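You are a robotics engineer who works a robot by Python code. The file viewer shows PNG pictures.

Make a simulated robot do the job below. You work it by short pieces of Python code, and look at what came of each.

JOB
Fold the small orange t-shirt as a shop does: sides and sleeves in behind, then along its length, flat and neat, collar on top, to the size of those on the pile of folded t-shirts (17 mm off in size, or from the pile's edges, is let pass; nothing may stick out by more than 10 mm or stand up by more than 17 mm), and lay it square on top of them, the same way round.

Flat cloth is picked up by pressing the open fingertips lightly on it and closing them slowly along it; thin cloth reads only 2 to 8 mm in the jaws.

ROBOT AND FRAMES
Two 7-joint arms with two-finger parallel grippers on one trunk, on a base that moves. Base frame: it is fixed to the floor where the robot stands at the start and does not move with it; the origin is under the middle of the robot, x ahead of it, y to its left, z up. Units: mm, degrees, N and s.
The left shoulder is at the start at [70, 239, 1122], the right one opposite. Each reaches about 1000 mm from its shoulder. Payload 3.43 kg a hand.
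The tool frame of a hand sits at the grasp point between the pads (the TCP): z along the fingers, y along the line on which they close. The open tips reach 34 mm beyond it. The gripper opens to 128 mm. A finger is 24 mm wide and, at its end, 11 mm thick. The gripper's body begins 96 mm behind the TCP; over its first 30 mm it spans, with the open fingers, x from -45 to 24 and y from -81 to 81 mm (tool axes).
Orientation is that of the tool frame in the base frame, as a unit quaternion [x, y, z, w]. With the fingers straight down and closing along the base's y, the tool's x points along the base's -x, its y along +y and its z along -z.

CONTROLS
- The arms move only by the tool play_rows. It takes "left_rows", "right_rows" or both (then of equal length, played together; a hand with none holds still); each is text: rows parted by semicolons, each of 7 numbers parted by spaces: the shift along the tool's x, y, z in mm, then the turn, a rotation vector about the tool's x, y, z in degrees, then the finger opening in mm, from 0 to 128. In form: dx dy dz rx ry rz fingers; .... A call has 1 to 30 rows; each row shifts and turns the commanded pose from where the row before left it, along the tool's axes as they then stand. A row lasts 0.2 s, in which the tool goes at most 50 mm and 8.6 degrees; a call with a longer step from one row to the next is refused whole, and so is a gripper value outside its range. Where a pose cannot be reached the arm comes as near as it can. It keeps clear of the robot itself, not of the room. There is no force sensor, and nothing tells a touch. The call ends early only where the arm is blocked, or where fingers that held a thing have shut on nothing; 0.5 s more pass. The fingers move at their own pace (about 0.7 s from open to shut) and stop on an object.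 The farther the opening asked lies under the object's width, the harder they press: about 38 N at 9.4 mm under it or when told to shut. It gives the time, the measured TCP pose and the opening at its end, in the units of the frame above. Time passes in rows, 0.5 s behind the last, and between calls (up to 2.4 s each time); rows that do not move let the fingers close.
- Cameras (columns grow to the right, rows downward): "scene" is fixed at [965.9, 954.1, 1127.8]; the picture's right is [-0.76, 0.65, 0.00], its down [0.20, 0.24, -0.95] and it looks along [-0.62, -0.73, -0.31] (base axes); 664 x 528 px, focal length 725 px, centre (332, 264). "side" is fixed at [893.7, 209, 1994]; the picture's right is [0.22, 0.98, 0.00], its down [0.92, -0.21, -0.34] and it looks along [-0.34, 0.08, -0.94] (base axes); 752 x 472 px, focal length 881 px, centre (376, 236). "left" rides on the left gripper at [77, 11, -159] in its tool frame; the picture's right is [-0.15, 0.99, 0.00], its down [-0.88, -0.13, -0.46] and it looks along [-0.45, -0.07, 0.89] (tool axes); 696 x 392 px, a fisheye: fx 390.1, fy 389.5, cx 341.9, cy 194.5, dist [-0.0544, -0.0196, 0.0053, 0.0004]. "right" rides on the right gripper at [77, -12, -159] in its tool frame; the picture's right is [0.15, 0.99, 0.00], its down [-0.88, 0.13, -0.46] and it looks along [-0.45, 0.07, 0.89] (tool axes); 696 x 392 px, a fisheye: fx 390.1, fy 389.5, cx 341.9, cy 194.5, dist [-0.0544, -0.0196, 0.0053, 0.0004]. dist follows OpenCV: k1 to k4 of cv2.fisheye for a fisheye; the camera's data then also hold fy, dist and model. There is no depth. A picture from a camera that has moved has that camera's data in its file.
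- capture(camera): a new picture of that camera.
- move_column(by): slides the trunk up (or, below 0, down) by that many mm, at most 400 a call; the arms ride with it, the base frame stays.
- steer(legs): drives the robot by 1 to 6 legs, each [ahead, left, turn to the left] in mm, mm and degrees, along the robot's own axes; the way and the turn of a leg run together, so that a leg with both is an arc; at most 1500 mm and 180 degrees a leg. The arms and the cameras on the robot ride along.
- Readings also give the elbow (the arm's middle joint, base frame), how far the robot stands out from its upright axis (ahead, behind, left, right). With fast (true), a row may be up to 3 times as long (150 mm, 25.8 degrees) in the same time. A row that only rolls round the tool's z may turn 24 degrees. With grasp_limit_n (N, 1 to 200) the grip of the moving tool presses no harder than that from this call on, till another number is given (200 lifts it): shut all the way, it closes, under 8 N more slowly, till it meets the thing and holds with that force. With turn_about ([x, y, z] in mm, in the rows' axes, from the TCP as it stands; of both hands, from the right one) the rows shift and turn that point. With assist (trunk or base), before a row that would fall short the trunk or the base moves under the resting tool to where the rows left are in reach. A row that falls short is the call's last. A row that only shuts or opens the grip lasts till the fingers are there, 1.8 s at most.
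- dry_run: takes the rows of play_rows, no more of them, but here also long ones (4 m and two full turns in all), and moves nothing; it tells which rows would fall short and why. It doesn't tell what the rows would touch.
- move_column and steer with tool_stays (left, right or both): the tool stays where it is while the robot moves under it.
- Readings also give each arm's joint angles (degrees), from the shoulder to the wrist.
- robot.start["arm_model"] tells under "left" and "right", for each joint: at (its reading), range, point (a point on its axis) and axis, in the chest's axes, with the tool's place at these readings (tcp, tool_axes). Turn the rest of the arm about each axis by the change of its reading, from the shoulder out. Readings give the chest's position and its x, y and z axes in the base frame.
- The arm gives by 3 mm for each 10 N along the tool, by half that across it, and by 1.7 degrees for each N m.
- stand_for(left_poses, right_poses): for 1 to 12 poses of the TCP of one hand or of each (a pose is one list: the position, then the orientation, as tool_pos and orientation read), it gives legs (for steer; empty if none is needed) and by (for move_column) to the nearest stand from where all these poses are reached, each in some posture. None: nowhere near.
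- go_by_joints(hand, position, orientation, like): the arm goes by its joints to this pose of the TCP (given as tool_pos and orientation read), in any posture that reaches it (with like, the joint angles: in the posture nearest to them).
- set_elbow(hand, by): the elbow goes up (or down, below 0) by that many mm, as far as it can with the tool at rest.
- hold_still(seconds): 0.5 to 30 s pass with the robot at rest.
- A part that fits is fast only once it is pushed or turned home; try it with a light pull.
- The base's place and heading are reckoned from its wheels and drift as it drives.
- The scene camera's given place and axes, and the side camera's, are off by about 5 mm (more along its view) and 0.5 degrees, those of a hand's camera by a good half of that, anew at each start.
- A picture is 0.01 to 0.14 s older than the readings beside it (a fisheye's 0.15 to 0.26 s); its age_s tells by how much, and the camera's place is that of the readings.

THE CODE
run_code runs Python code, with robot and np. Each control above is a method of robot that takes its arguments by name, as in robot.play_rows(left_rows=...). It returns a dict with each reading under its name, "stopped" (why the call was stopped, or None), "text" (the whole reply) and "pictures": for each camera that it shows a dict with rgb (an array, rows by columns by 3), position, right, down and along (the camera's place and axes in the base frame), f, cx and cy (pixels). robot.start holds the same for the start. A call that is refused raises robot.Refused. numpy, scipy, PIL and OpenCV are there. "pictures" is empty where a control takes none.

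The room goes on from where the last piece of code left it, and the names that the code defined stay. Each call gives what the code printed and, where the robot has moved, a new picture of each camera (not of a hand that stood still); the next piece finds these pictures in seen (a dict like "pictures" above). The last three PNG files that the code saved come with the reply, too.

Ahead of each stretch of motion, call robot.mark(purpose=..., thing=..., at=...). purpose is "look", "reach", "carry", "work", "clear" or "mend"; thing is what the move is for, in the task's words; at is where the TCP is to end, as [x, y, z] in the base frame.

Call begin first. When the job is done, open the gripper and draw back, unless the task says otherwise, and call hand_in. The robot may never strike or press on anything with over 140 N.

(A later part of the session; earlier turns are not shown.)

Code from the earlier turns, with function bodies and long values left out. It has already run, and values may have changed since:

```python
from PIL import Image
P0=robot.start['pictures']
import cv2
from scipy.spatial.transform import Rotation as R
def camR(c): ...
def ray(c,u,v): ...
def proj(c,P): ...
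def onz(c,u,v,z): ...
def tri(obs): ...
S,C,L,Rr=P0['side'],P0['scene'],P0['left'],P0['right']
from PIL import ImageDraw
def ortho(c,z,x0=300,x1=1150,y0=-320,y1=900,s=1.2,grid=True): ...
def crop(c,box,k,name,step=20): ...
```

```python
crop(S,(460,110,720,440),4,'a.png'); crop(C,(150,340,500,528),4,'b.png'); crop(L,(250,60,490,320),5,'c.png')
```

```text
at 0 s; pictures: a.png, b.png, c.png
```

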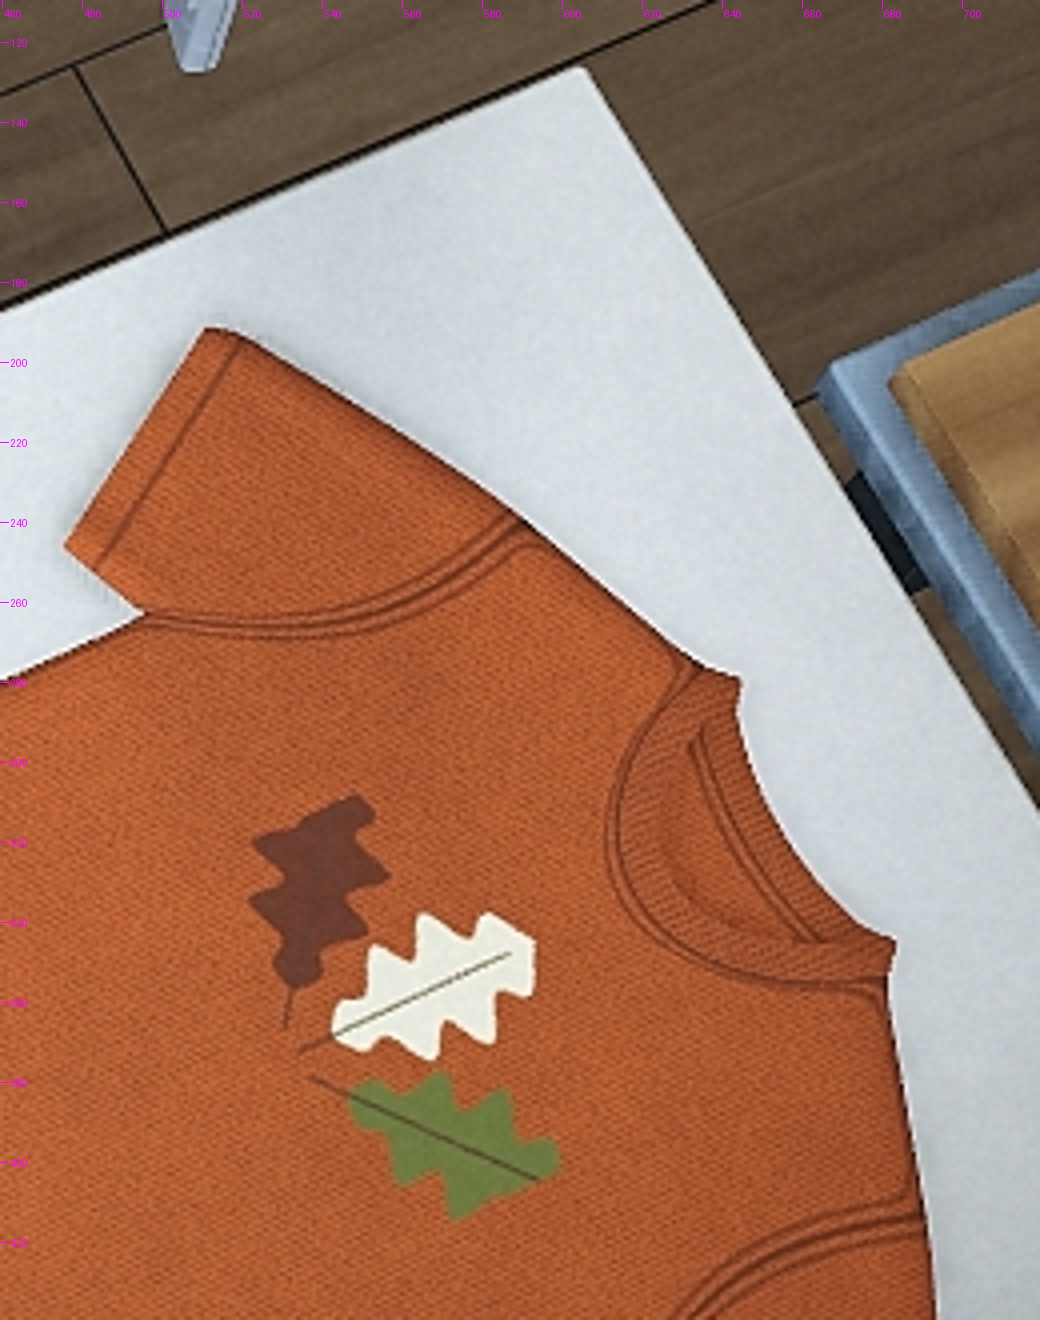

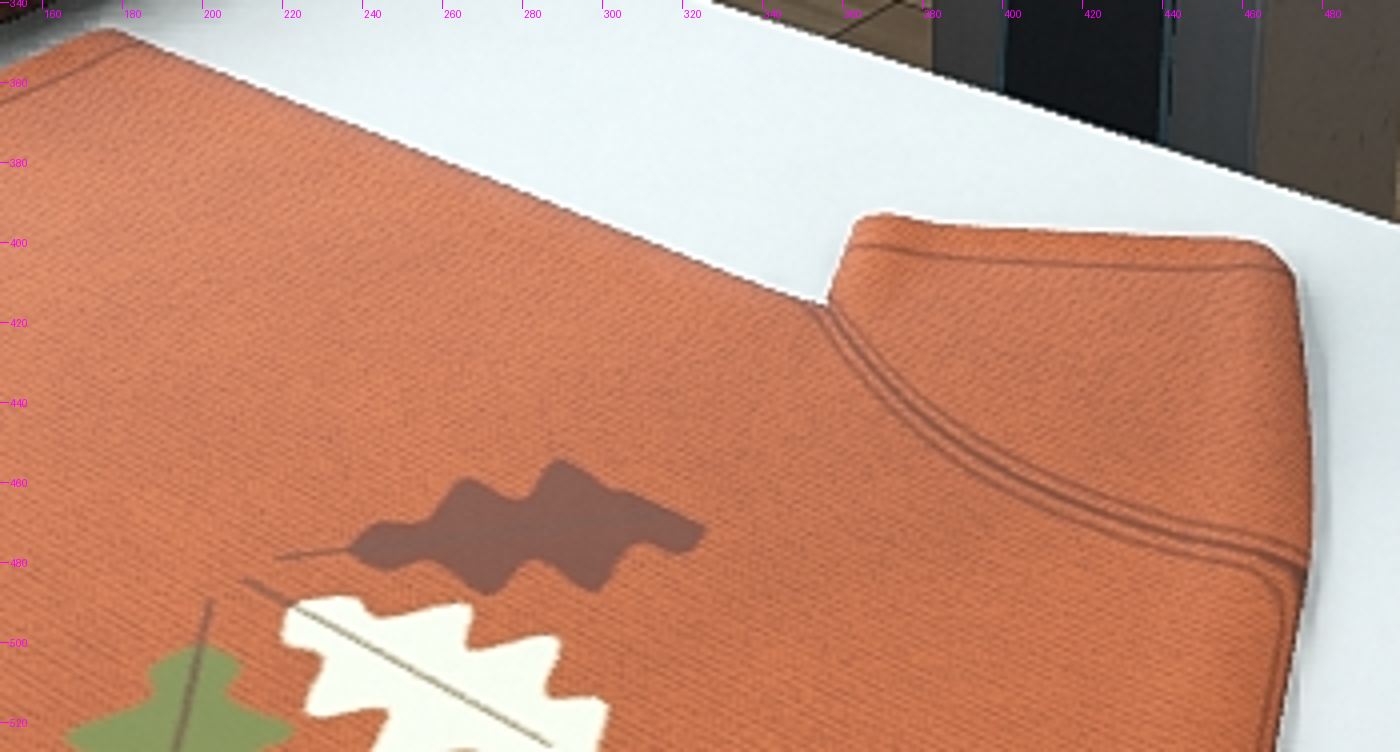

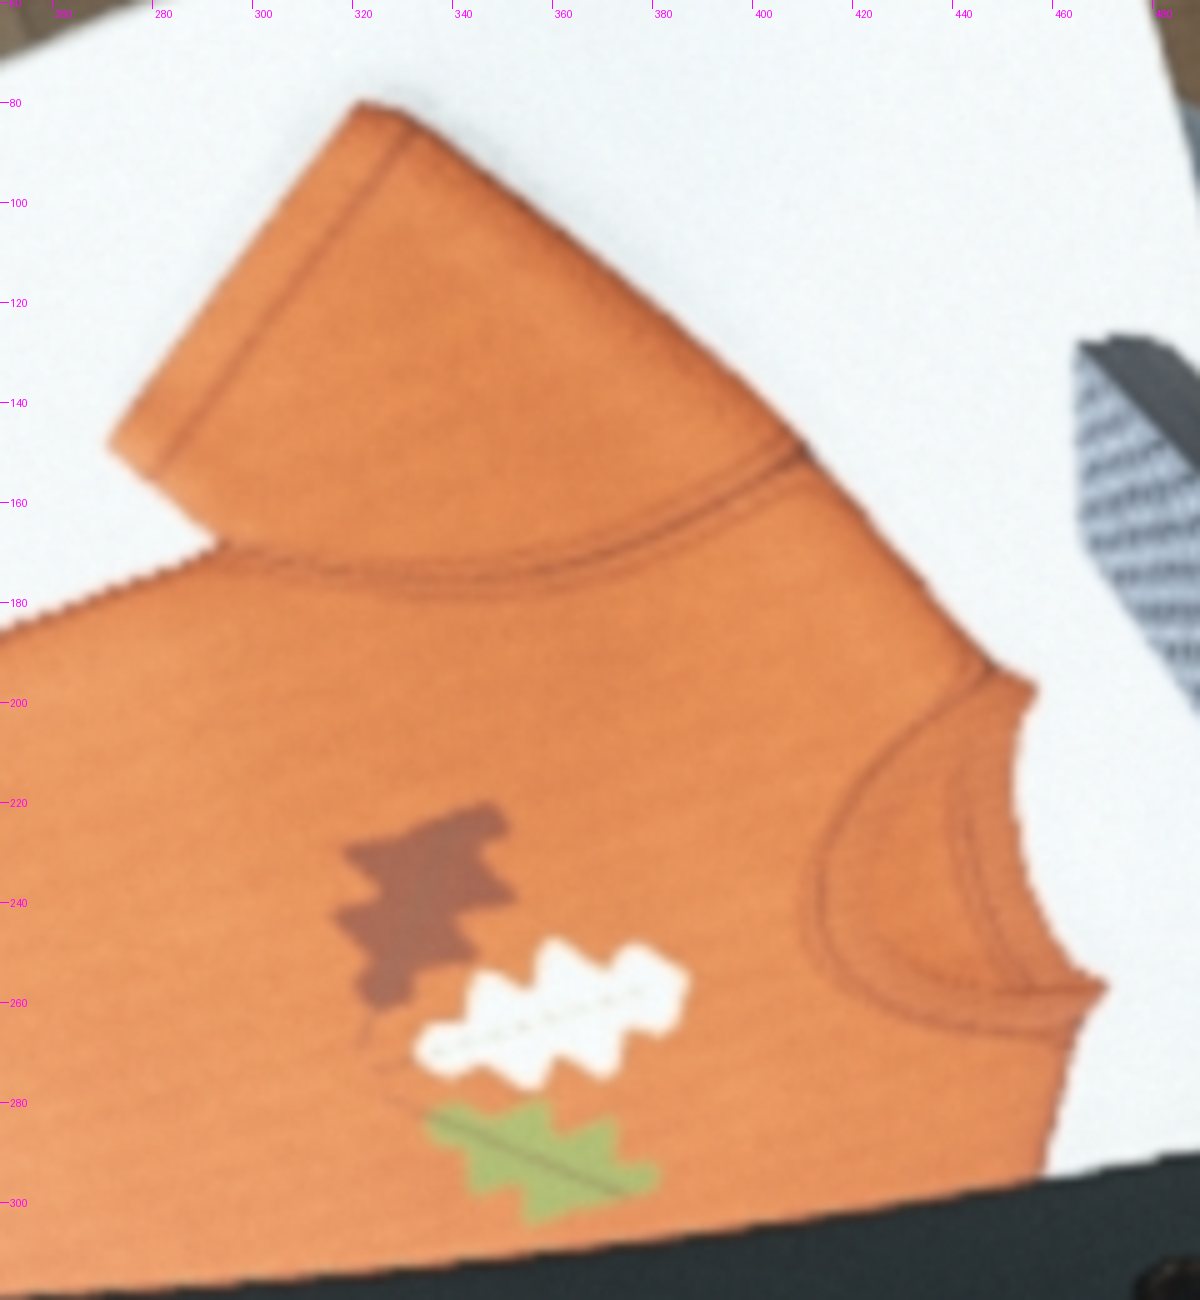

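```python
crop(S,(60,140,280,230),6,'d.png',10); crop(S,(480,50,680,150),6,'e.png',10); crop(C,(160,0,620,180),3,'f.png')
```

```text
at 0 s; pictures: d.png, e.png, f.png
```

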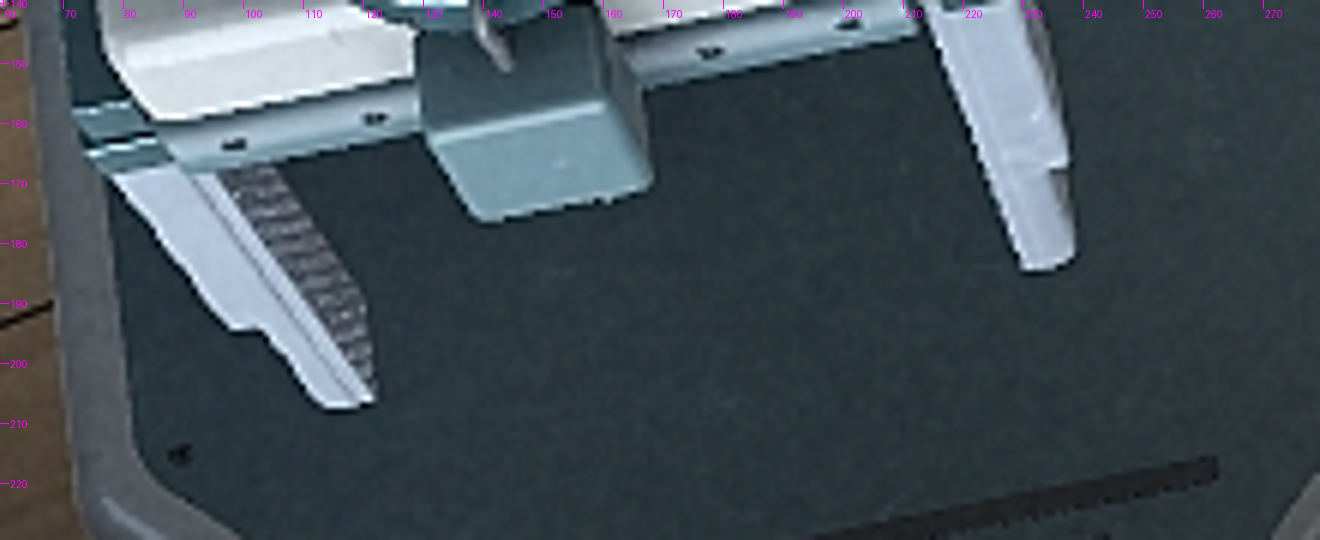

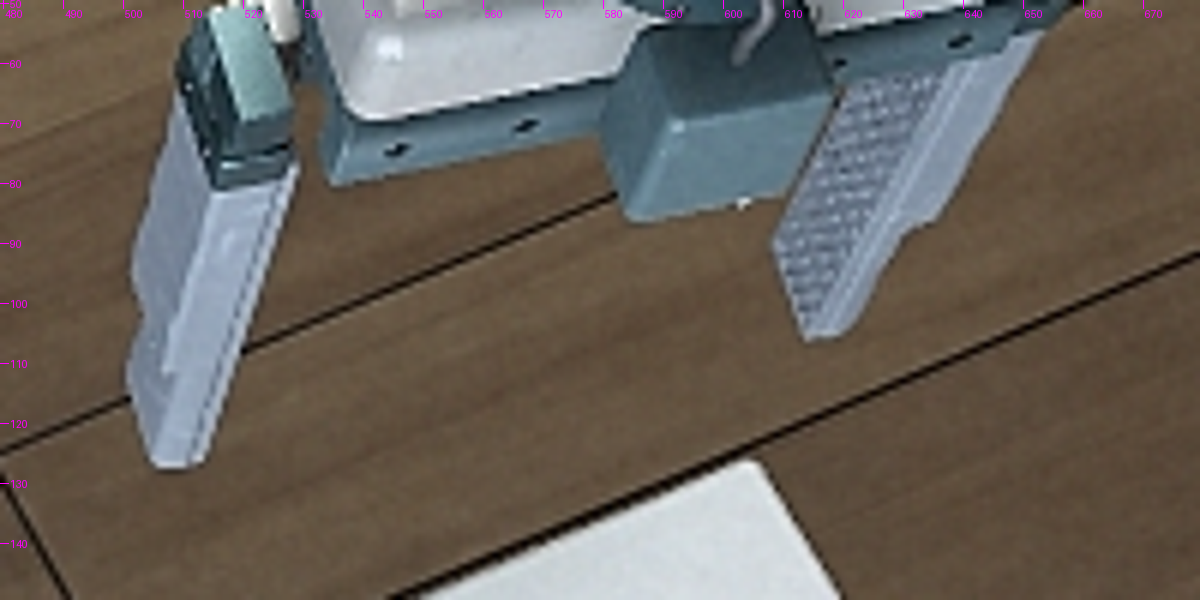

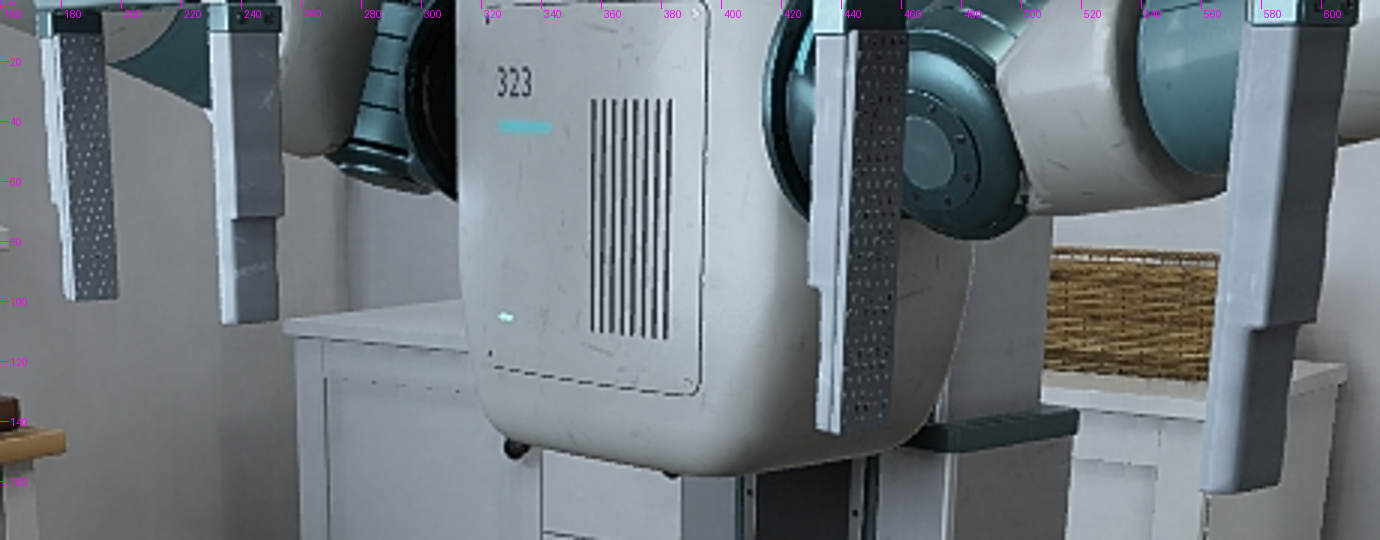

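```python
crop(L,(130,110,500,250),4,'a.png',10); crop(Rr,(170,100,540,240),4,'b.png',10)
a=Image.fromarray(L['rgb']).crop((430,0,490,40)).resize((600,400),Image.BICUBIC)
b=Image.fromarray(Rr['rgb']).crop((570,100,696,300)).resize((630,1000),Image.BICUBIC)
c=Image.fromarray(Rr['rgb']).crop((90,110,150,160)).resize((600,500),Image.BICUBIC)
im=Image.new('RGB',(1230,1000)); im.paste(a,(0,0)); im.paste(c,(0,400)); im.paste(b,(600,0)); im.save('c.png')
```

```text
at 0 s; pictures: a.png, b.png, c.png
```

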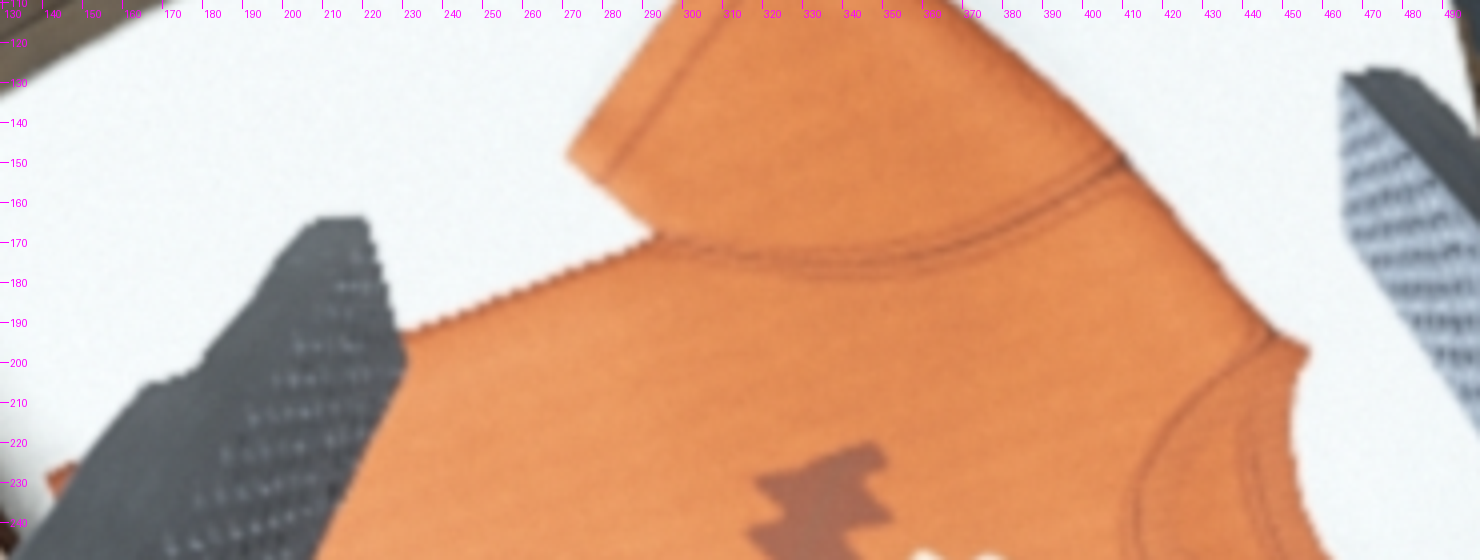

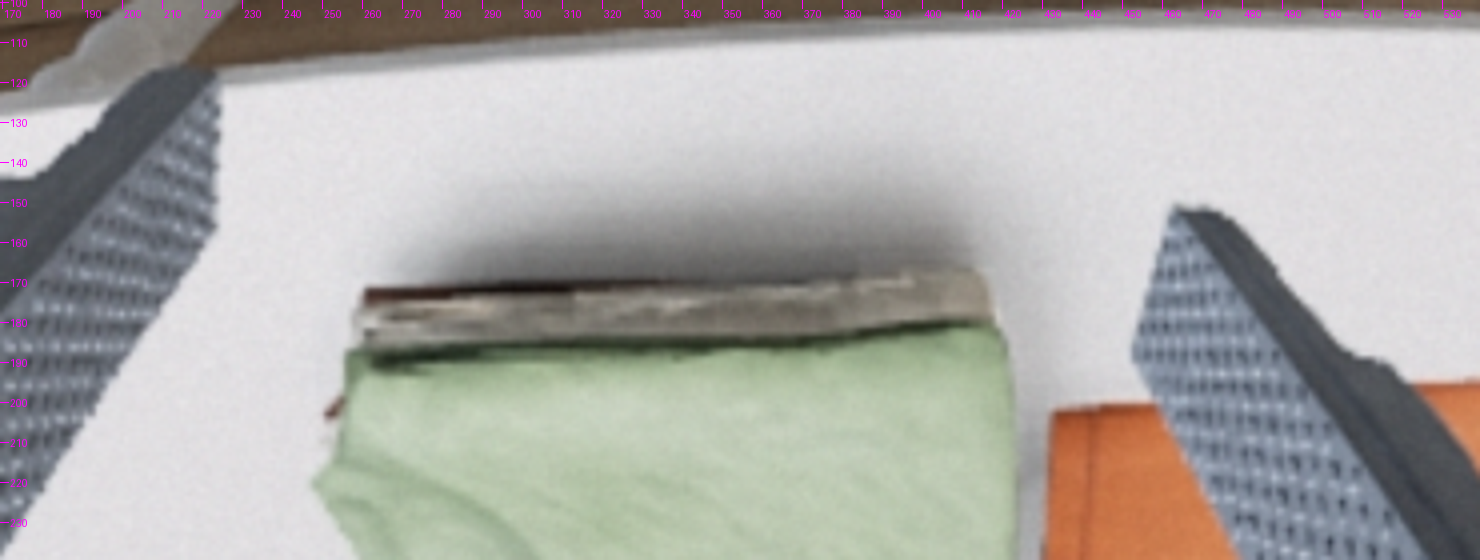

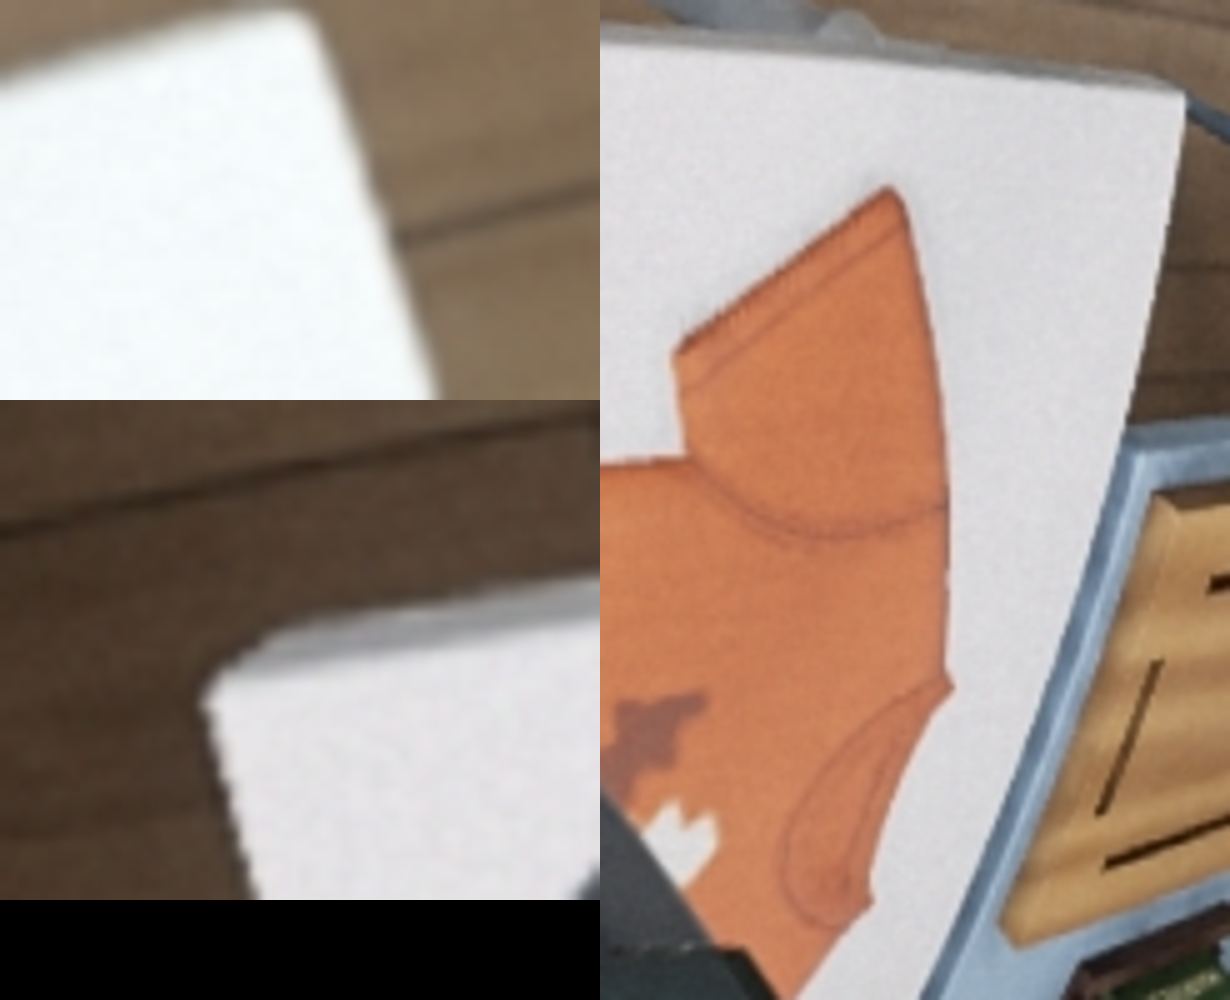

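```python
from scipy.optimize import least_squares
st=robot.start
def pose(r,h): return np.array(r[h+'_tool_pos'],float),R.from_quat(r[h+'_orientation']).as_matrix()
def tp(r,h,q): p,M=pose(r,h); return p+M@np.array(q,float)
cams0={'S':S,'C':C,'L':L,'R':Rr}
feat={
'sltip':{'S':(511,191.5),'L':(321.5,79.5),'R':(627.1,136.5)},
'sllow':{'S':(475.5,245.75),'L':(270.9,148.3),'R':(584.1,170),'C':(364,393.75)},
'pit':{'S':(495.75,262.75),'L':(293.5,168.1),'C':(356.25,415.75),'R':(586.7,190.8)},
'colN':{'S':(644.5,279.25),'L':(457.3,196.3),'R':(640.5,237)},
'colF':{'S':(683.5,344.75),'L':(471.5,256.7),'R':(624.3,280.2)},
'shs':{'S':(590,240),'L':(411.1,149.3),'C':(476.5,482),'R':(639.1,200.7)},
'b1':{'S':(522.25,320.25),'L':(317.7,229.5),'C':(289,454)},
'b2':{'S':(521.5,334.75),'L':(315.9,242.7),'C':(266,458.75)},
'b3':{'S':(557.25,328.5),'L':(353.1,239.1),'C':(298.5,487.75)},
'b4':{'S':(551.5,342.75),'L':(345.3,251.1),'C':(271.25,488.5)},
'w1':{'S':(553,345.75),'L':(345.1,253.5),'C':(267.25,490.5)},
'w2':{'S':(564.75,337.75),'L':(359.9,246.9),'C':(289,498.5),'R':(584.3,259.7)},
'w3':{'S':(581.25,337.5),'L':(376.5,248.1),'C':(301.5,515)},
'w4':{'S':(568,374.5),'L':(356.1,277.7),'C':(225.75,518)},
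'hem':{'S':(333.3,336),'L':(140.7,227.7),'C':(176,346),'R':(432,202)},
'tNL':{'S':(605.5,126),'L':(460.5,0.3),'R':(686.7,118.3)},
'tNR':{'S':(1,384),'C':(64.5,254),'R':(109.7,138.7)},
'pcolN':{'S':(160.3,390),'R':(247,220),'C':(70.5,265.5)},
'pNR':{'S':(163.5,357.3),'R':(256,187.5)},
}
known=[('S','right',(-12,-64,34),(122.3,206.5)),('S','right',(-12,64,34),(229.8,184.2)),('S','left',(-12,-64,34),(513.7,126.7)),('S','left',(-12,64,34),(613.5,106.2)),('S','left',(12,64,34),(608.2,90)),
('C','right',(-12,-64,34),(184.5,99.8)),('C','right',(12,-64,34),(198.8,98.8)),('C','left',(-12,-64,34),(439.5,144.2)),('C','left',(12,-64,34),(455.5,142.2)),('C','right',(-12,64,34),(233.5,107.2)),('C','left',(-12,64,34),(559.5,163.5)),
('L','left',(12,64,34),(464.5,127.7)),('L','left',(-12,64,34),(465.5,167.5)),('L','left',(12,-64,34),(221.3,163.5)),('L','left',(-12,-64,34),(231.3,201)),
('R','right',(12,-64,34),(224,117.5)),('R','right',(-12,-64,34),(223.3,157)),('R','right',(12,64,34),(462.5,151)),('R','right',(-12,64,34),(452,188.5))]
def adj(c,p):
    c=dict(c); M=camR(c); c['position']=np.array(c['position'])+M.T@p[:3]
    M2=R.from_rotvec(np.radians(p[3:6])).as_matrix()@M; c['right'],c['down'],c['along']=M2; return c
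names=list(feat); X0=np.array([tri([(cams0[k],*uv) for k,uv in feat[n].items()])[0] for n in names])
def res(x,show=False):
    cs={k:adj(cams0[k],x[6*i:6*i+6]) for i,k in enumerate('SCLR')}; X=x[26:].reshape(-1,3); r=[]
    for i,k in enumerate('SCLR'):
        s=1 if k in 'SC' else .55
        r+=list(x[6*i:6*i+6]/(np.array([4,4,7,.4,.4,.4])*s))
    r+=[x[24]/1.,x[25]/1.]
    for n,P in zip(names,X):
        for k,uv in feat[n].items():
            e=proj(cs[k],P)-uv; r+=list(e/.7)
            if show and np.abs(e).max()>1: print(n,k,e.round(1))
    for k,h,q,uv in known:
        q=np.array(q,float); q[0]+=np.sign(q[0])*x[24]; q[1]+=np.sign(q[1])*x[25]
        e=proj(cs[k],tp(st,h,q))-uv; r+=list(e/1.)
        if show: print(k,h,q.round(1),e.round(1))
    return np.array(r)
sol=least_squares(res,np.r_[np.zeros(26),X0.ravel()],loss='soft_l1'); res(sol.x,True)
print(sol.x[:24].reshape(4,6).round(2),sol.x[24:26])
CAL={k:sol.x[6*i:6*i+6] for i,k in enumerate(['side','scene','left','right'])}
FX=dict(zip(names,sol.x[26:].reshape(-1,3)))
for n in names: print(n,FX[n].round(1))
d=FX['tNL']-FX['tNR']; print('table angle',np.degrees(np.arctan2(-d[0],d[1])),np.linalg.norm(d))
```

```text
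sllow R [0.3 1. ]
hem C [2.2 0.3]
S right [-11.6 -65.2  34. ] [-0.3 -0.4]
S right [-11.6  65.2  34. ] [1.  0.4]
S left [-11.6 -65.2  34. ] [-0.4 -0. ]
S left [-11.6  65.2  34. ] [ 0.4 -0.2]
S left [11.6 65.2 34. ] [-0.1  0.1]
C right [-11.6 -65.2  34. ] [-0.1  0.1]
C right [ 11.6 -65.2  34. ] [-0.1  0.1]
C left [-11.6 -65.2  34. ] [-0.2 -0.3]
C left [ 11.6 -65.2  34. ] [ 0.1 -0.6]
C right [-11.6  65.2  34. ] [0.2 0.8]
C left [-11.6  65.2  34. ] [ 0.4 -0.4]
L left [11.6 65.2 34. ] [-0.5  0.3]
L left [-11.6  65.2  34. ] [-0.1  0.7]
L left [ 11.6 -65.2  34. ] [-0.3 -0.5]
L left [-11.6 -65.2  34. ] [ 0.8 -0.4]
R right [ 11.6 -65.2  34. ] [0.3 0.4]
R right [-11.6 -65.2  34. ] [-0.4  0.6]
R right [11.6 65.2 34. ] [-0.2 -0.4]
R right [-11.6  65.2  34. ] [-0.1 -0.9]
[[ 0.54  0.56 -4.65  0.02 -0.05  0.05]
 [ 0.1  -1.84 10.06  0.07  0.58  0.25]
 [-0.84 -2.03  4.75 -0.27  0.06 -0.21]
 [-1.51  2.48  0.57  0.48 -0.25 -0.17]] [-0.43405761  1.18496172]
sltip [429.5 525.2 761.2]
sllow [503.  449.3 765. ]
pit [534.8 472.5 761.9]
colN [606.6 679.2 761.2]
colF [712.4 702.3 761.4]
shs [530.9 620.5 762.6]
b1 [627.6 486.6 763.2]
b2 [648.1 480.1 763.5]
b3 [650.8 531.9 762.8]
b4 [669.  518.2 762.8]
w1 [673.2 518.4 762.9]
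w2 [665.6 538.9 762.9]
w3 [670.7 562.  763. ]
w4 [718.6 527.5 763.4]
hem [591.5 214.6 762.5]
tNL [351.  702.2 755. ]
tNR [ 555.9 -255.6  759.5]
pcolN [625.4 -27.  810.8]
pNR [580.3 -17.7 805.9]
table angle 12.075462912873784 979.5583823091526
at 0 s; pictures: none, as the robot has not moved
```

```python
TH=np.radians(12.07); U=np.array([np.cos(TH),np.sin(TH),0]); V=np.array([-np.sin(TH),np.cos(TH),0]); Z=np.array([0,0,1.])
TM=np.array([U,V,Z]).T
def W(u,v,z): return TM@np.array([u,v,z],float)
def T(p): return TM.T@np.asarray(p,float)
def cal(pics,k): return adj(pics[k],CAL[k])
for n in names: print(n,T(FX[n]).round(1))
def orthoT(c,z,u0=450,u1=1100,v0=-220,v1=640,s=1.6,grid=50,name=None,marks=()):
    us=u0+np.arange(int((u1-u0)*s))/s; vs=v0+np.arange(int((v1-v0)*s))/s
    A,B=np.meshgrid(us,vs,indexing='ij'); Pw=A[...,None]*U+B[...,None]*V+z*Z
    uv=proj(c,Pw).astype(np.float32); q=(Pw-c['position'])@camR(c).T; uv[q[...,2]<0]=-10
    im=Image.fromarray(cv2.remap(c['rgb'],uv[...,0],uv[...,1],cv2.INTER_CUBIC)).convert('RGBA')
    ov=Image.new('RGBA',im.size,(0,0,0,0)); d=ImageDraw.Draw(ov)
    if grid:
        for x in range(int(np.ceil(u0/grid)*grid),int(u1),grid):
            d.line([(0,(x-u0)*s),(im.width,(x-u0)*s)],fill=(0,90,255,90)); d.text((2,(x-u0)*s),str(x),fill=(255,0,255,255))
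        for y in range(int(np.ceil(v0/grid)*grid),int(v1),grid):
            d.line([((y-v0)*s,0),((y-v0)*s,im.height)],fill=(0,90,255,90)); d.text(((y-v0)*s+2,2),str(y),fill=(255,0,255,255))
    for m in marks:
        x,y=(m[1]-v0)*s,(m[0]-u0)*s; d.line([(x-6,y),(x+6,y)],fill=(0,255,0,255)); d.line([(x,y-6),(x,y+6)],fill=(0,255,0,255))
    im=Image.alpha_composite(im,ov).convert('RGB')
    if name: im.save(name)
    return im
orthoT(cal(P0,'side'),762,480,1050,50,630,2.2,name='a.png')
orthoT(cal(P0,'side'),808,520,780,-190,110,4,grid=20,name='b.png')
orthoT(cal(P0,'right'),808,520,780,-190,110,4,grid=20,name='c.png')
```

```text
sltip [529.8 423.8 761.2]
sllow [585.8 334.2 765. ]
pit [621.8 350.2 761.9]
colN [735.3 537.4 761.2]
colF [843.5 537.8 761.4]
shs [648.9 495.7 762.6]
b1 [715.5 344.6 763.2]
b2 [734.2 333.9 763.5]
b3 [747.6 384.  762.8]
b4 [762.5 366.9 762.8]
w1 [766.7 366.2 762.9]
w2 [763.6 387.8 762.9]
w3 [773.4 409.3 763. ]
w4 [813.  365.6 763.4]
hem [623.3  86.1 762.5]
tNL [490.1 613.3 755. ]
tNR [ 490.2 -366.2  759.5]
pcolN [ 605.9 -157.1  810.8]
pNR [ 563.8 -138.7  805.9]
at 0 s; pictures: a.png, b.png, c.png
```

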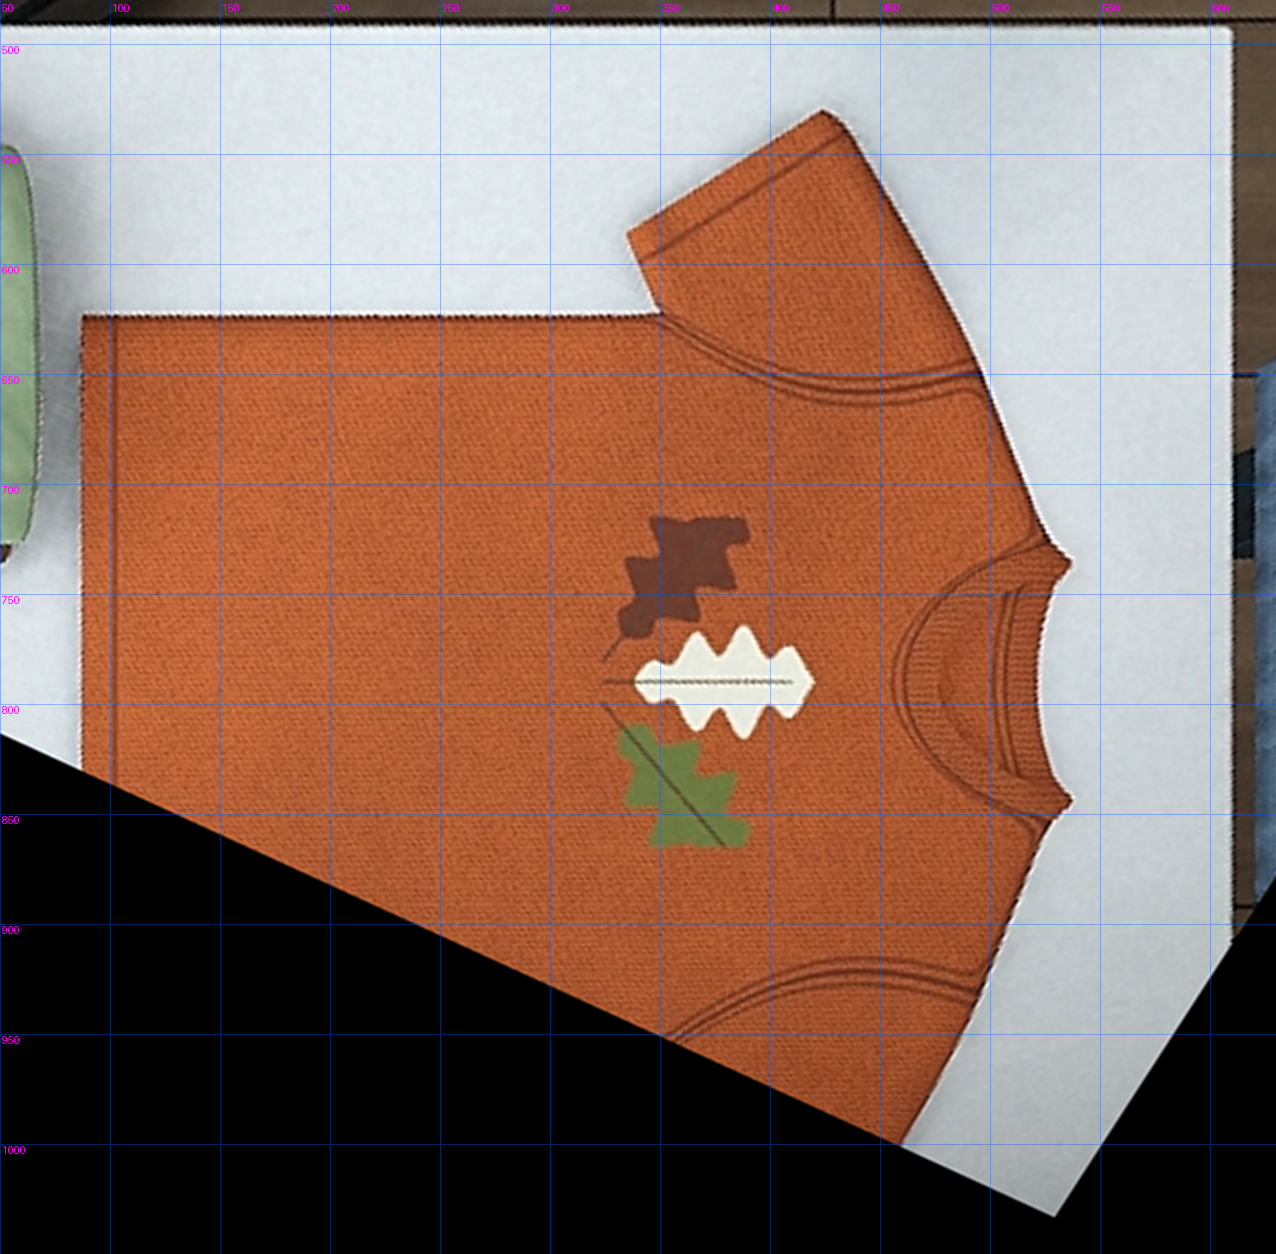

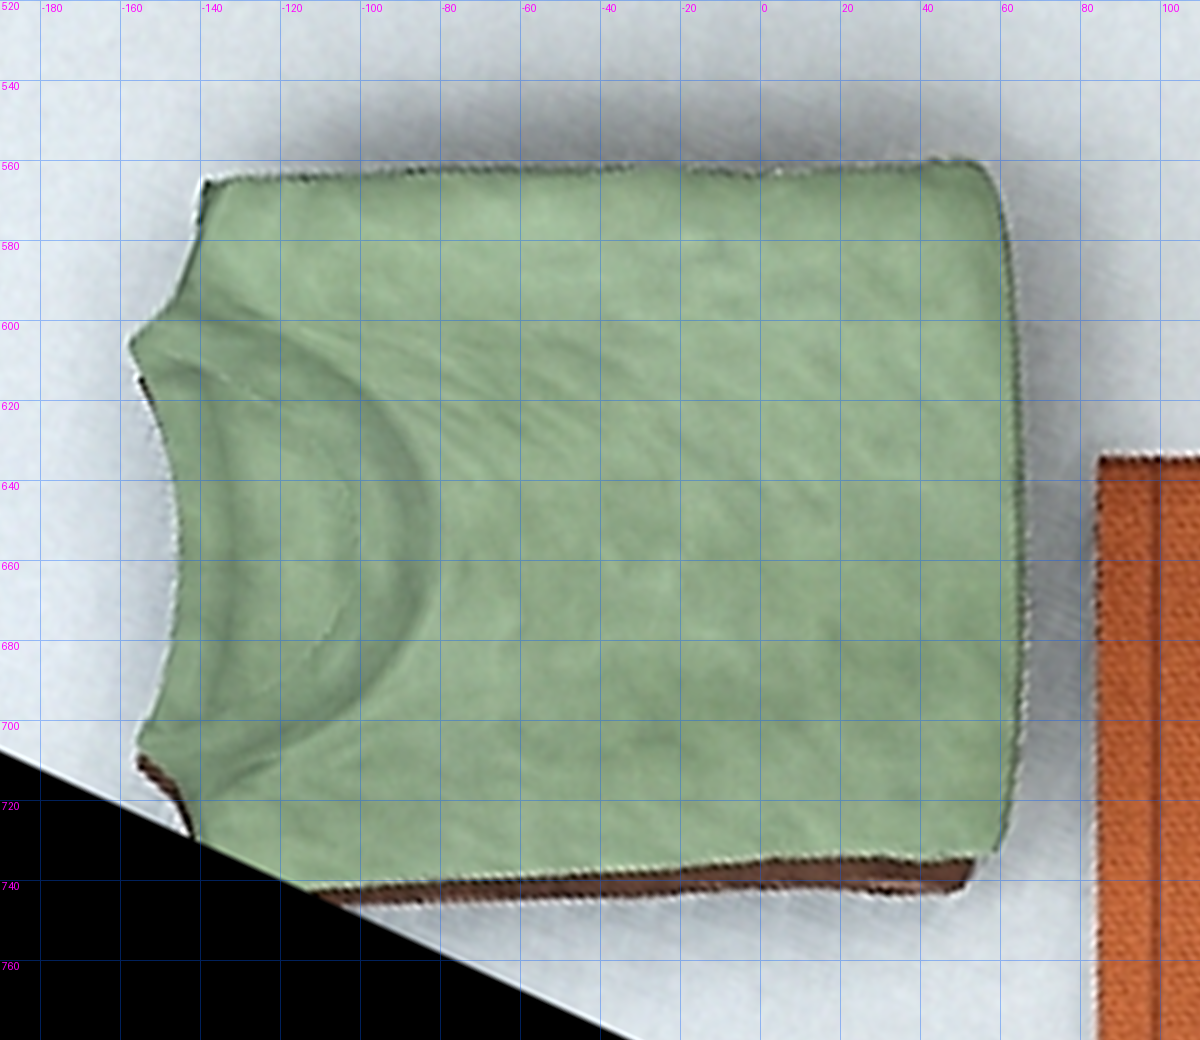

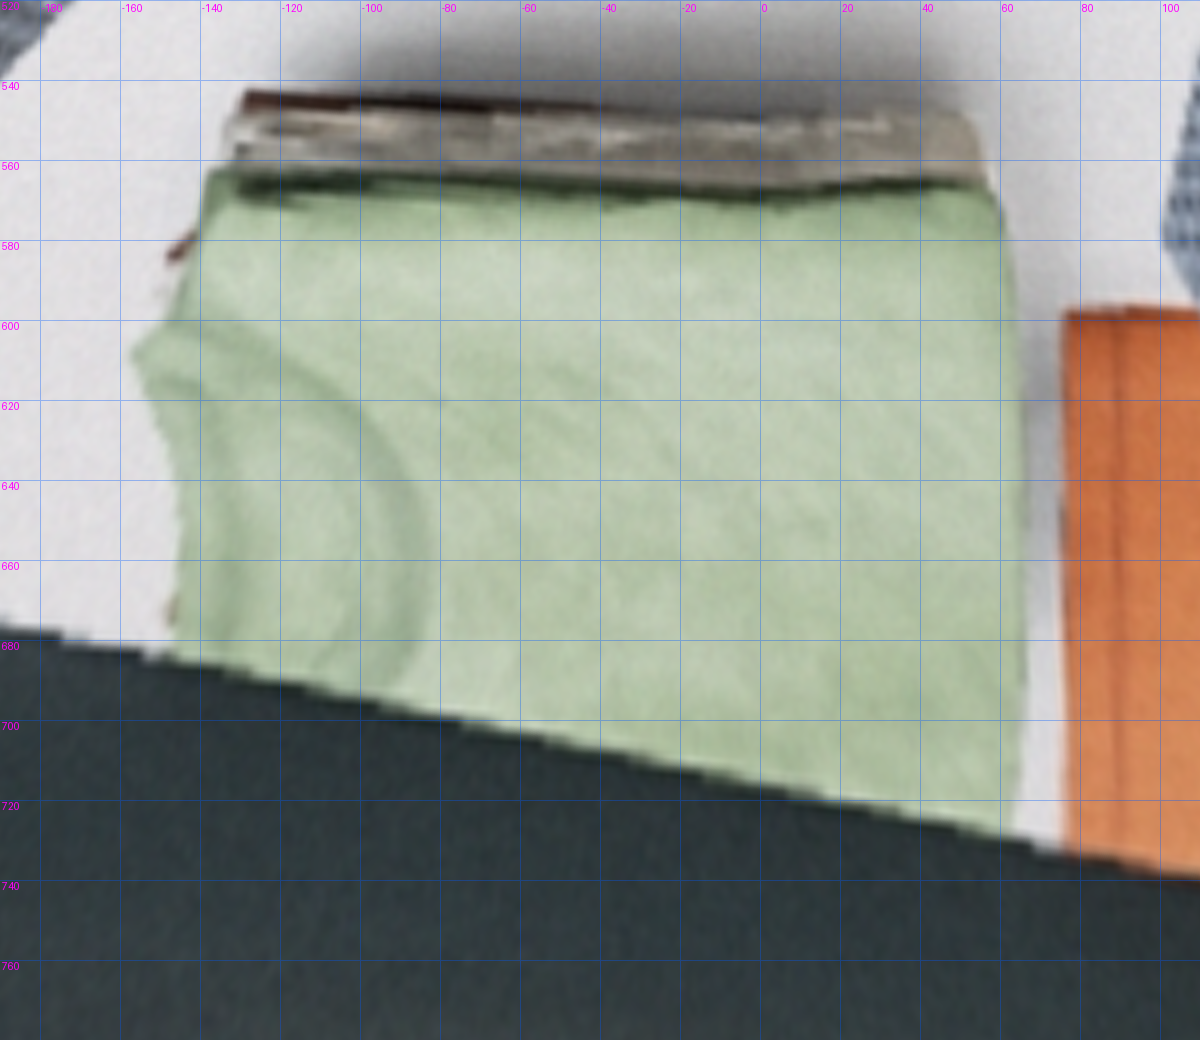

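```python
AM=st['arm_model']
def fk(h,q):
    m=AM[h]; Rm=np.eye(3); t=np.zeros(3); pts=[]; axs=[]
    for i in range(7):
        p=np.array(m['point'][i]); a=np.array(m['axis'][i]); a=a/np.linalg.norm(a)
        pts.append(Rm@p+t); axs.append(Rm@a)
        Ri=R.from_rotvec(a*np.radians(q[i]-m['at'][i])).as_matrix()
        t=t+Rm@(p-Ri@p); Rm=Rm@Ri
    return Rm@np.array(m['tcp'])+t, Rm@np.array(m['tool_axes']).T, np.array(pts), np.array(axs)
def ik(h,p,M,q0,w=1e-3):
    q=np.array(q0,float); lo,hi=np.array(AM[h]['range']).T
    for it in range(60):
        pp,MM,pts,axs=fk(h,q)
        e=np.r_[p-pp,200*R.from_matrix(M@MM.T).as_rotvec()]
        J=np.vstack([np.cross(axs,pp-pts).T,200*axs.T])*np.pi/180
        Ji=J.T@np.linalg.inv(J@J.T+0.05*np.eye(6))
        mid=(lo+hi)/2; x=(q-mid)/((hi-lo)/2); g=-3*x**7
        dq=Ji@e+(np.eye(7)-Ji@J)@g
        dq*=min(1,10/max(np.abs(dq).max(),1e-9)); q=np.clip(q+dq,lo+2,hi-2)
        if np.linalg.norm(e)<.3 and it>3: break
    pp,MM,pts,axs=fk(h,q)
    return q,np.linalg.norm(np.r_[p-pp,200*R.from_matrix(M@MM.T).as_rotvec()]),pts
# tool orientation in table frame: yaw = direction of tool x (deg from +u), fingers tilted toward +u by tu, toward +v by tv
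def ori(yaw,tu=0,tv=0):
    a=np.radians(yaw); x=np.array([np.cos(a),np.sin(a),0]); z=np.array([0,0,-1.]); M=np.array([x,np.cross(z,x),z]).T
    return R.from_rotvec([np.radians(tv),0,0]).as_matrix()@R.from_rotvec([0,-np.radians(tu),0]).as_matrix()@M
ZT=758
plan=[ # tip pos (u,v,h), yaw, tu, tv   left | right
 (((877,500,0),90,0,0),((877,102,0),270,0,0)),
 (((850,525,360),90,10,0),((850,127,360),270,10,0)),
 (((880,525,330),90,20,0),((880,127,330),270,20,0)),
 (((570,525,10),90,50,0),((570,127,10),270,50,0)),
 (((900,450,0),90,0,0),((815,127,0),270,0,0)),
 (((740,450,160),90,25,0),((740,127,80),270,25,0)),
 (((590,450,15),90,40,0),((670,127,15),270,40,0)),
 (((720,125,0),0,-6,0),((590,125,0),180,6,0)),
 (((720,330,200),0,-6,0),((590,330,200),180,6,0)),
 (((720,540,20),0,-6,-30),((590,540,20),180,6,-30)),
 (((720,535,0),0,-6,0),((590,535,0),180,6,0)),
 (((720,330,280),0,-6,0),((590,330,280),180,6,0)),
 (((720,60,280),0,-6,0),((590,60,280),180,6,0)),
 (((720,-135,70),0,-6,45),((590,-135,70),180,6,45)),
]
def evalstand(bu,bv,hd,cz,verbose=False,plan=plan):
    Rc=R.from_euler('z',hd,degrees=True).as_matrix(); c=np.array([bu,bv,cz]); worst=0
    for hi,h in enumerate(['left','right']):
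        q=np.array(AM[h]['at']); p0,M0,_,_=fk(h,q)
        for row in plan:
            tip,yaw,tu,tv=row[hi]; M=ori(yaw,tu,tv); p=np.array(tip)+[0,0,ZT]-34*M[:,2]
            pc,Mc=Rc.T@(p-c),Rc.T@M; rv=R.from_matrix(Mc@M0.T).as_rotvec()
            for s in (.33,.66,1): q,e,pts=ik(h,p0+(pc-p0)*s,R.from_rotvec(rv*s).as_matrix()@M0,q)
            p0,M0=pc,Mc; worst=max(worst,e)
            if verbose: print(h,tip,round(e,1),q.round(),'elbow',(Rc@pts[3]+c).round(),'ext',np.linalg.norm(pts[5]-pts[1]).round())
    return worst
print(evalstand(200,200,0,1121,True))
```

```text
left (877, 500, 0) 0.0 [  99.   37. -122.   83.  102.  -65.  -50.] elbow [ 621.  675. 1163.] ext 621.0
left (850, 525, 360) 0.0 [ 128.   44. -110.   87.  110.  -91.  -51.] elbow [ 531.  714. 1317.] ext 604.0
left (880, 525, 330) 0.0 [ 125.   48. -109.   94.  100.  -82.  -46.] elbow [ 526.  734. 1292.] ext 572.0
left (570, 525, 10) 166.4 [  54.   83. -118.  142.  -24.  -80.    8.] elbow [ 322.  859. 1064.] ext 323.0
left (900, 450, 0) 0.0 [ 83.  35. -93.  77.  86. -82. -47.] elbow [ 634.  654. 1076.] ext 641.0
left (740, 450, 160) 0.0 [ 95.  56. -89. 135.  72. -87. -10.] elbow [ 531.  774. 1150.] ext 362.0
left (590, 450, 15) 180.2 [  63.   63. -109.  142.    6. -100.   10.] elbow [ 460.  805. 1014.] ext 323.0
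left (720, 125, 0) 0.0 [  87.    6. -100.   92.   92.  -80.  -95.] elbow [ 695.  452. 1092.] ext 582.0
left (720, 330, 200) 0.0 [ 104.   34.  -93.  109.  109.  -93. -105.] elbow [ 630.  647. 1213.] ext 504.0
left (720, 540, 20) 0.0 [  77.   68.  -90.  100.  114.  -70. -158.] elbow [ 452.  822. 1080.] ext 548.0
left (720, 535, 0) 0.0 [  84.   57.  -98.  109.   88.  -83. -128.] elbow [ 524.  779. 1093.] ext 501.0
left (720, 330, 280) 0.0 [ 109.   32.  -87.  104.  115. -100. -106.] elbow [ 624.  639. 1247.] ext 527.0
left (720, 60, 280) 0.0 [110.  -2. -89.  78. 116. -95. -99.] elbow [ 665.  386. 1273.] ext 639.0
left (720, -135, 70) 453.6 [  81.  -21. -113.    9.   88. -113. -114.] elbow [ 649.  256. 1048.] ext 768.0
right (877, 102, 0) 143.3 [  87.   21. -100.   79.  -91.   78. -170.] elbow [ 678. -164. 1095.] ext 633.0
right (850, 127, 360) 120.1 [ 106.   18.  -73.   83.  -87.  109. -170.] elbow [ 664. -148. 1244.] ext 620.0
right (880, 127, 330) 111.3 [ 111.   22.  -87.   90.  -89.   93. -170.] elbow [ 648. -173. 1268.] ext 590.0
right (570, 127, 10) 63.5 [  92.  -21. -145.  142. -139.  113.  -85.] elbow [ 660.  129. 1113.] ext 323.0
right (815, 127, 0) 101.7 [  91.   21. -107.   92.  -89.   74. -170.] elbow [ 677. -167. 1122.] ext 581.0
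right (740, 127, 80) 0.0 [ 112.   20. -123.  129. -115.   67. -155.] elbow [ 656. -160. 1258.] ext 399.0
right (670, 127, 15) 5.5 [  96.   10. -129.  142. -144.   94. -127.] elbow [ 692.  -92. 1148.] ext 323.0
right (590, 125, 0) 0.0 [  81.   26.  -99.  137. -111.   89.  -67.] elbow [ 661. -197. 1052.] ext 352.0
right (590, 330, 200) 0.0 [102.  -3. -83. 112. -82.  94. -64.] elbow [ 682.   14. 1212.] ext 487.0
right (590, 540, 20) 305.2 [  78.  -21. -100.   50.  -98.  113.  -84.] elbow [ 645.  142. 1034.] ext 722.0
right (590, 535, 0) 103.2 [  76.  -21.  -94.   75. -108.   91.  -75.] elbow [ 644.  142. 1029.] ext 648.0
right (590, 330, 280) 0.0 [105.  -4. -74. 108. -76. 102. -66.] elbow [ 674.   18. 1242.] ext 510.0
right (590, 60, 280) 0.0 [106.  36. -71. 135. -66. 101. -77.] elbow [ 615. -266. 1234.] ext 363.0
right (590, -135, 70) 0.1 [  67.   93.  -86.  125.  -56.   50. -167.] elbow [ 274. -471. 1119.] ext 422.0
453.6128576366638
at 0 s; pictures: none, as the robot has not moved
```

```python
plan=[ (((881,495,0),90,0,0),((881,102,0),90,0,0)),
 (((900,520,350),90,15,0),((900,127,350),90,15,0)),
 (((950,530,345),90,20,0),((950,137,345),90,20,0)),
 (((760,530,170),90,30,0),((760,137,170),90,30,0)),
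 (((580,530,15),90,45,0),((580,137,15),90,45,0)),
 (((555,530,70),90,35,0),((555,137,70),90,35,0)),
 (((880,430,0),90,0,0),((810,137,0),90,0,0)),
 (((740,430,140),90,20,0),((740,137,70),90,20,0)),
 (((610,430,15),90,40,0),((675,137,15),90,40,0)),
 (((715,135,0),0,-5,0),((585,135,0),180,5,0)),
 (((715,330,200),0,-5,0),((585,330,200),180,5,0)),
 (((715,540,20),0,-5,-25),((585,540,20),180,5,-25)),
 (((715,535,0),0,-5,0),((585,535,0),180,5,0)),
 (((715,330,280),0,-5,0),((585,330,280),180,5,0)),
]
for bu in (60,100,140):
    print(bu,[ (bv,round(evalstand(bu,bv,0,1121,plan=plan))) for bv in (300,340,380)])
evalstand(100,350,0,1121,True,plan)
```

```text
60 [(300, 153), (340, 79), (380, 464)]
100 [(300, 134), (340, 104), (380, 111)]
140 [(300, 165), (340, 162), (380, 174)]
left (881, 495, 0) 0.0 [  91.   12. -115.   48.  108.  -73.  -57.] elbow [ 592.  646. 1118.] ext 727.0
left (900, 520, 350) 0.0 [ 117.   18. -107.   54.  107.  -86.  -55.] elbow [ 542.  686. 1305.] ext 711.0
left (950, 530, 345) 0.0 [ 114.   15. -105.   45.  103.  -83.  -61.] elbow [ 556.  665. 1285.] ext 732.0
left (760, 530, 170) 0.0 [ 113.   39. -114.  117.   71.  -67.   -7.] elbow [ 497.  831. 1248.] ext 464.0
left (580, 530, 15) 60.0 [  73.   42. -112.  142.   13. -101.   19.] elbow [ 486.  853. 1014.] ext 323.0
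left (555, 530, 70) 96.2 [  88.   43. -107.  142.   40.  -98.   23.] elbow [ 500.  857. 1100.] ext 323.0
left (880, 430, 0) 0.0 [ 85.   6. -98.  43.  93. -81. -53.] elbow [ 594.  602. 1081.] ext 737.0
left (740, 430, 140) 0.0 [100.  27. -99. 108.  77. -80.  -7.] elbow [ 557.  754. 1188.] ext 507.0
left (610, 430, 15) 0.0 [  85.   23. -115.  138.   32.  -97.   32.] elbow [ 570.  725. 1075.] ext 343.0
left (715, 135, 0) 0.1 [  87.  -20. -106.   44.  104.  -80. -118.] elbow [ 558.  413. 1094.] ext 735.0
left (715, 330, 200) 0.0 [ 105.   10.  -98.   79.  110.  -90. -113.] elbow [ 580.  629. 1231.] ext 636.0
left (715, 540, 20) 0.0 [  83.   46.  -94.   91.  107.  -67. -141.] elbow [ 486.  871. 1080.] ext 585.0
left (715, 535, 0) 0.0 [  89.   34. -103.   92.   93.  -79. -122.] elbow [ 541.  797. 1108.] ext 582.0
left (715, 330, 280) 0.0 [ 109.    9.  -92.   74.  113.  -98. -114.] elbow [ 571.  620. 1262.] ext 654.0
right (881, 102, 0) 0.0 [ 85.  22. -98.  51. -87.  80. -62.] elbow [ 573.  -26. 1084.] ext 721.0
right (900, 127, 350) 0.0 [112.  23. -93.  55. -85.  93. -57.] elbow [ 546.  -27. 1270.] ext 709.0
right (950, 137, 345) 0.0 [110.  18. -94.  46. -87.  87. -62.] elbow [ 559.    8. 1263.] ext 731.0
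right (760, 137, 170) 0.0 [ 104.   45. -102.  117. -111.   75.  -13.] elbow [ 486. -170. 1193.] ext 461.0
right (580, 137, 15) 73.7 [  85.   44. -126.  142. -162.   95.   27.] elbow [ 489. -171. 1072.] ext 323.0
right (555, 137, 70) 107.1 [  89.   50. -109.  142. -141.   94.   19.] elbow [ 466. -199. 1106.] ext 323.0
right (810, 137, 0) 0.0 [  89.   29. -103.   74.  -87.   76.  -45.] elbow [ 556.  -72. 1106.] ext 651.0
right (740, 137, 70) 0.0 [  96.   43. -105.  113. -110.   72.  -16.] elbow [ 501. -160. 1148.] ext 484.0
right (675, 137, 15) 0.1 [  83.   48. -110.  135. -152.   80.   10.] elbow [ 475. -187. 1072.] ext 365.0
right (585, 135, 0) 0.0 [ 105.   41. -127.  127. -103.   61.  -93.] elbow [ 499. -154. 1191.] ext 407.0
right (585, 330, 200) 0.0 [ 118.   18. -105.  116.  -73.   74.  -87.] elbow [ 538.    3. 1309.] ext 465.0
right (585, 540, 20) 52.2 [  86.  -21. -103.   66.  -92.  103.  -89.] elbow [ 554.  291. 1090.] ext 679.0
right (585, 535, 0) 0.0 [  84.   -8.  -99.   90. -100.   83.  -80.] elbow [ 583.  201. 1077.] ext 589.0
right (585, 330, 280) 0.0 [109.  20. -82. 112. -73.  96. -86.] elbow [ 557.   -5. 1259.] ext 490.0
at 0 s; pictures: none, as the robot has not moved
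```

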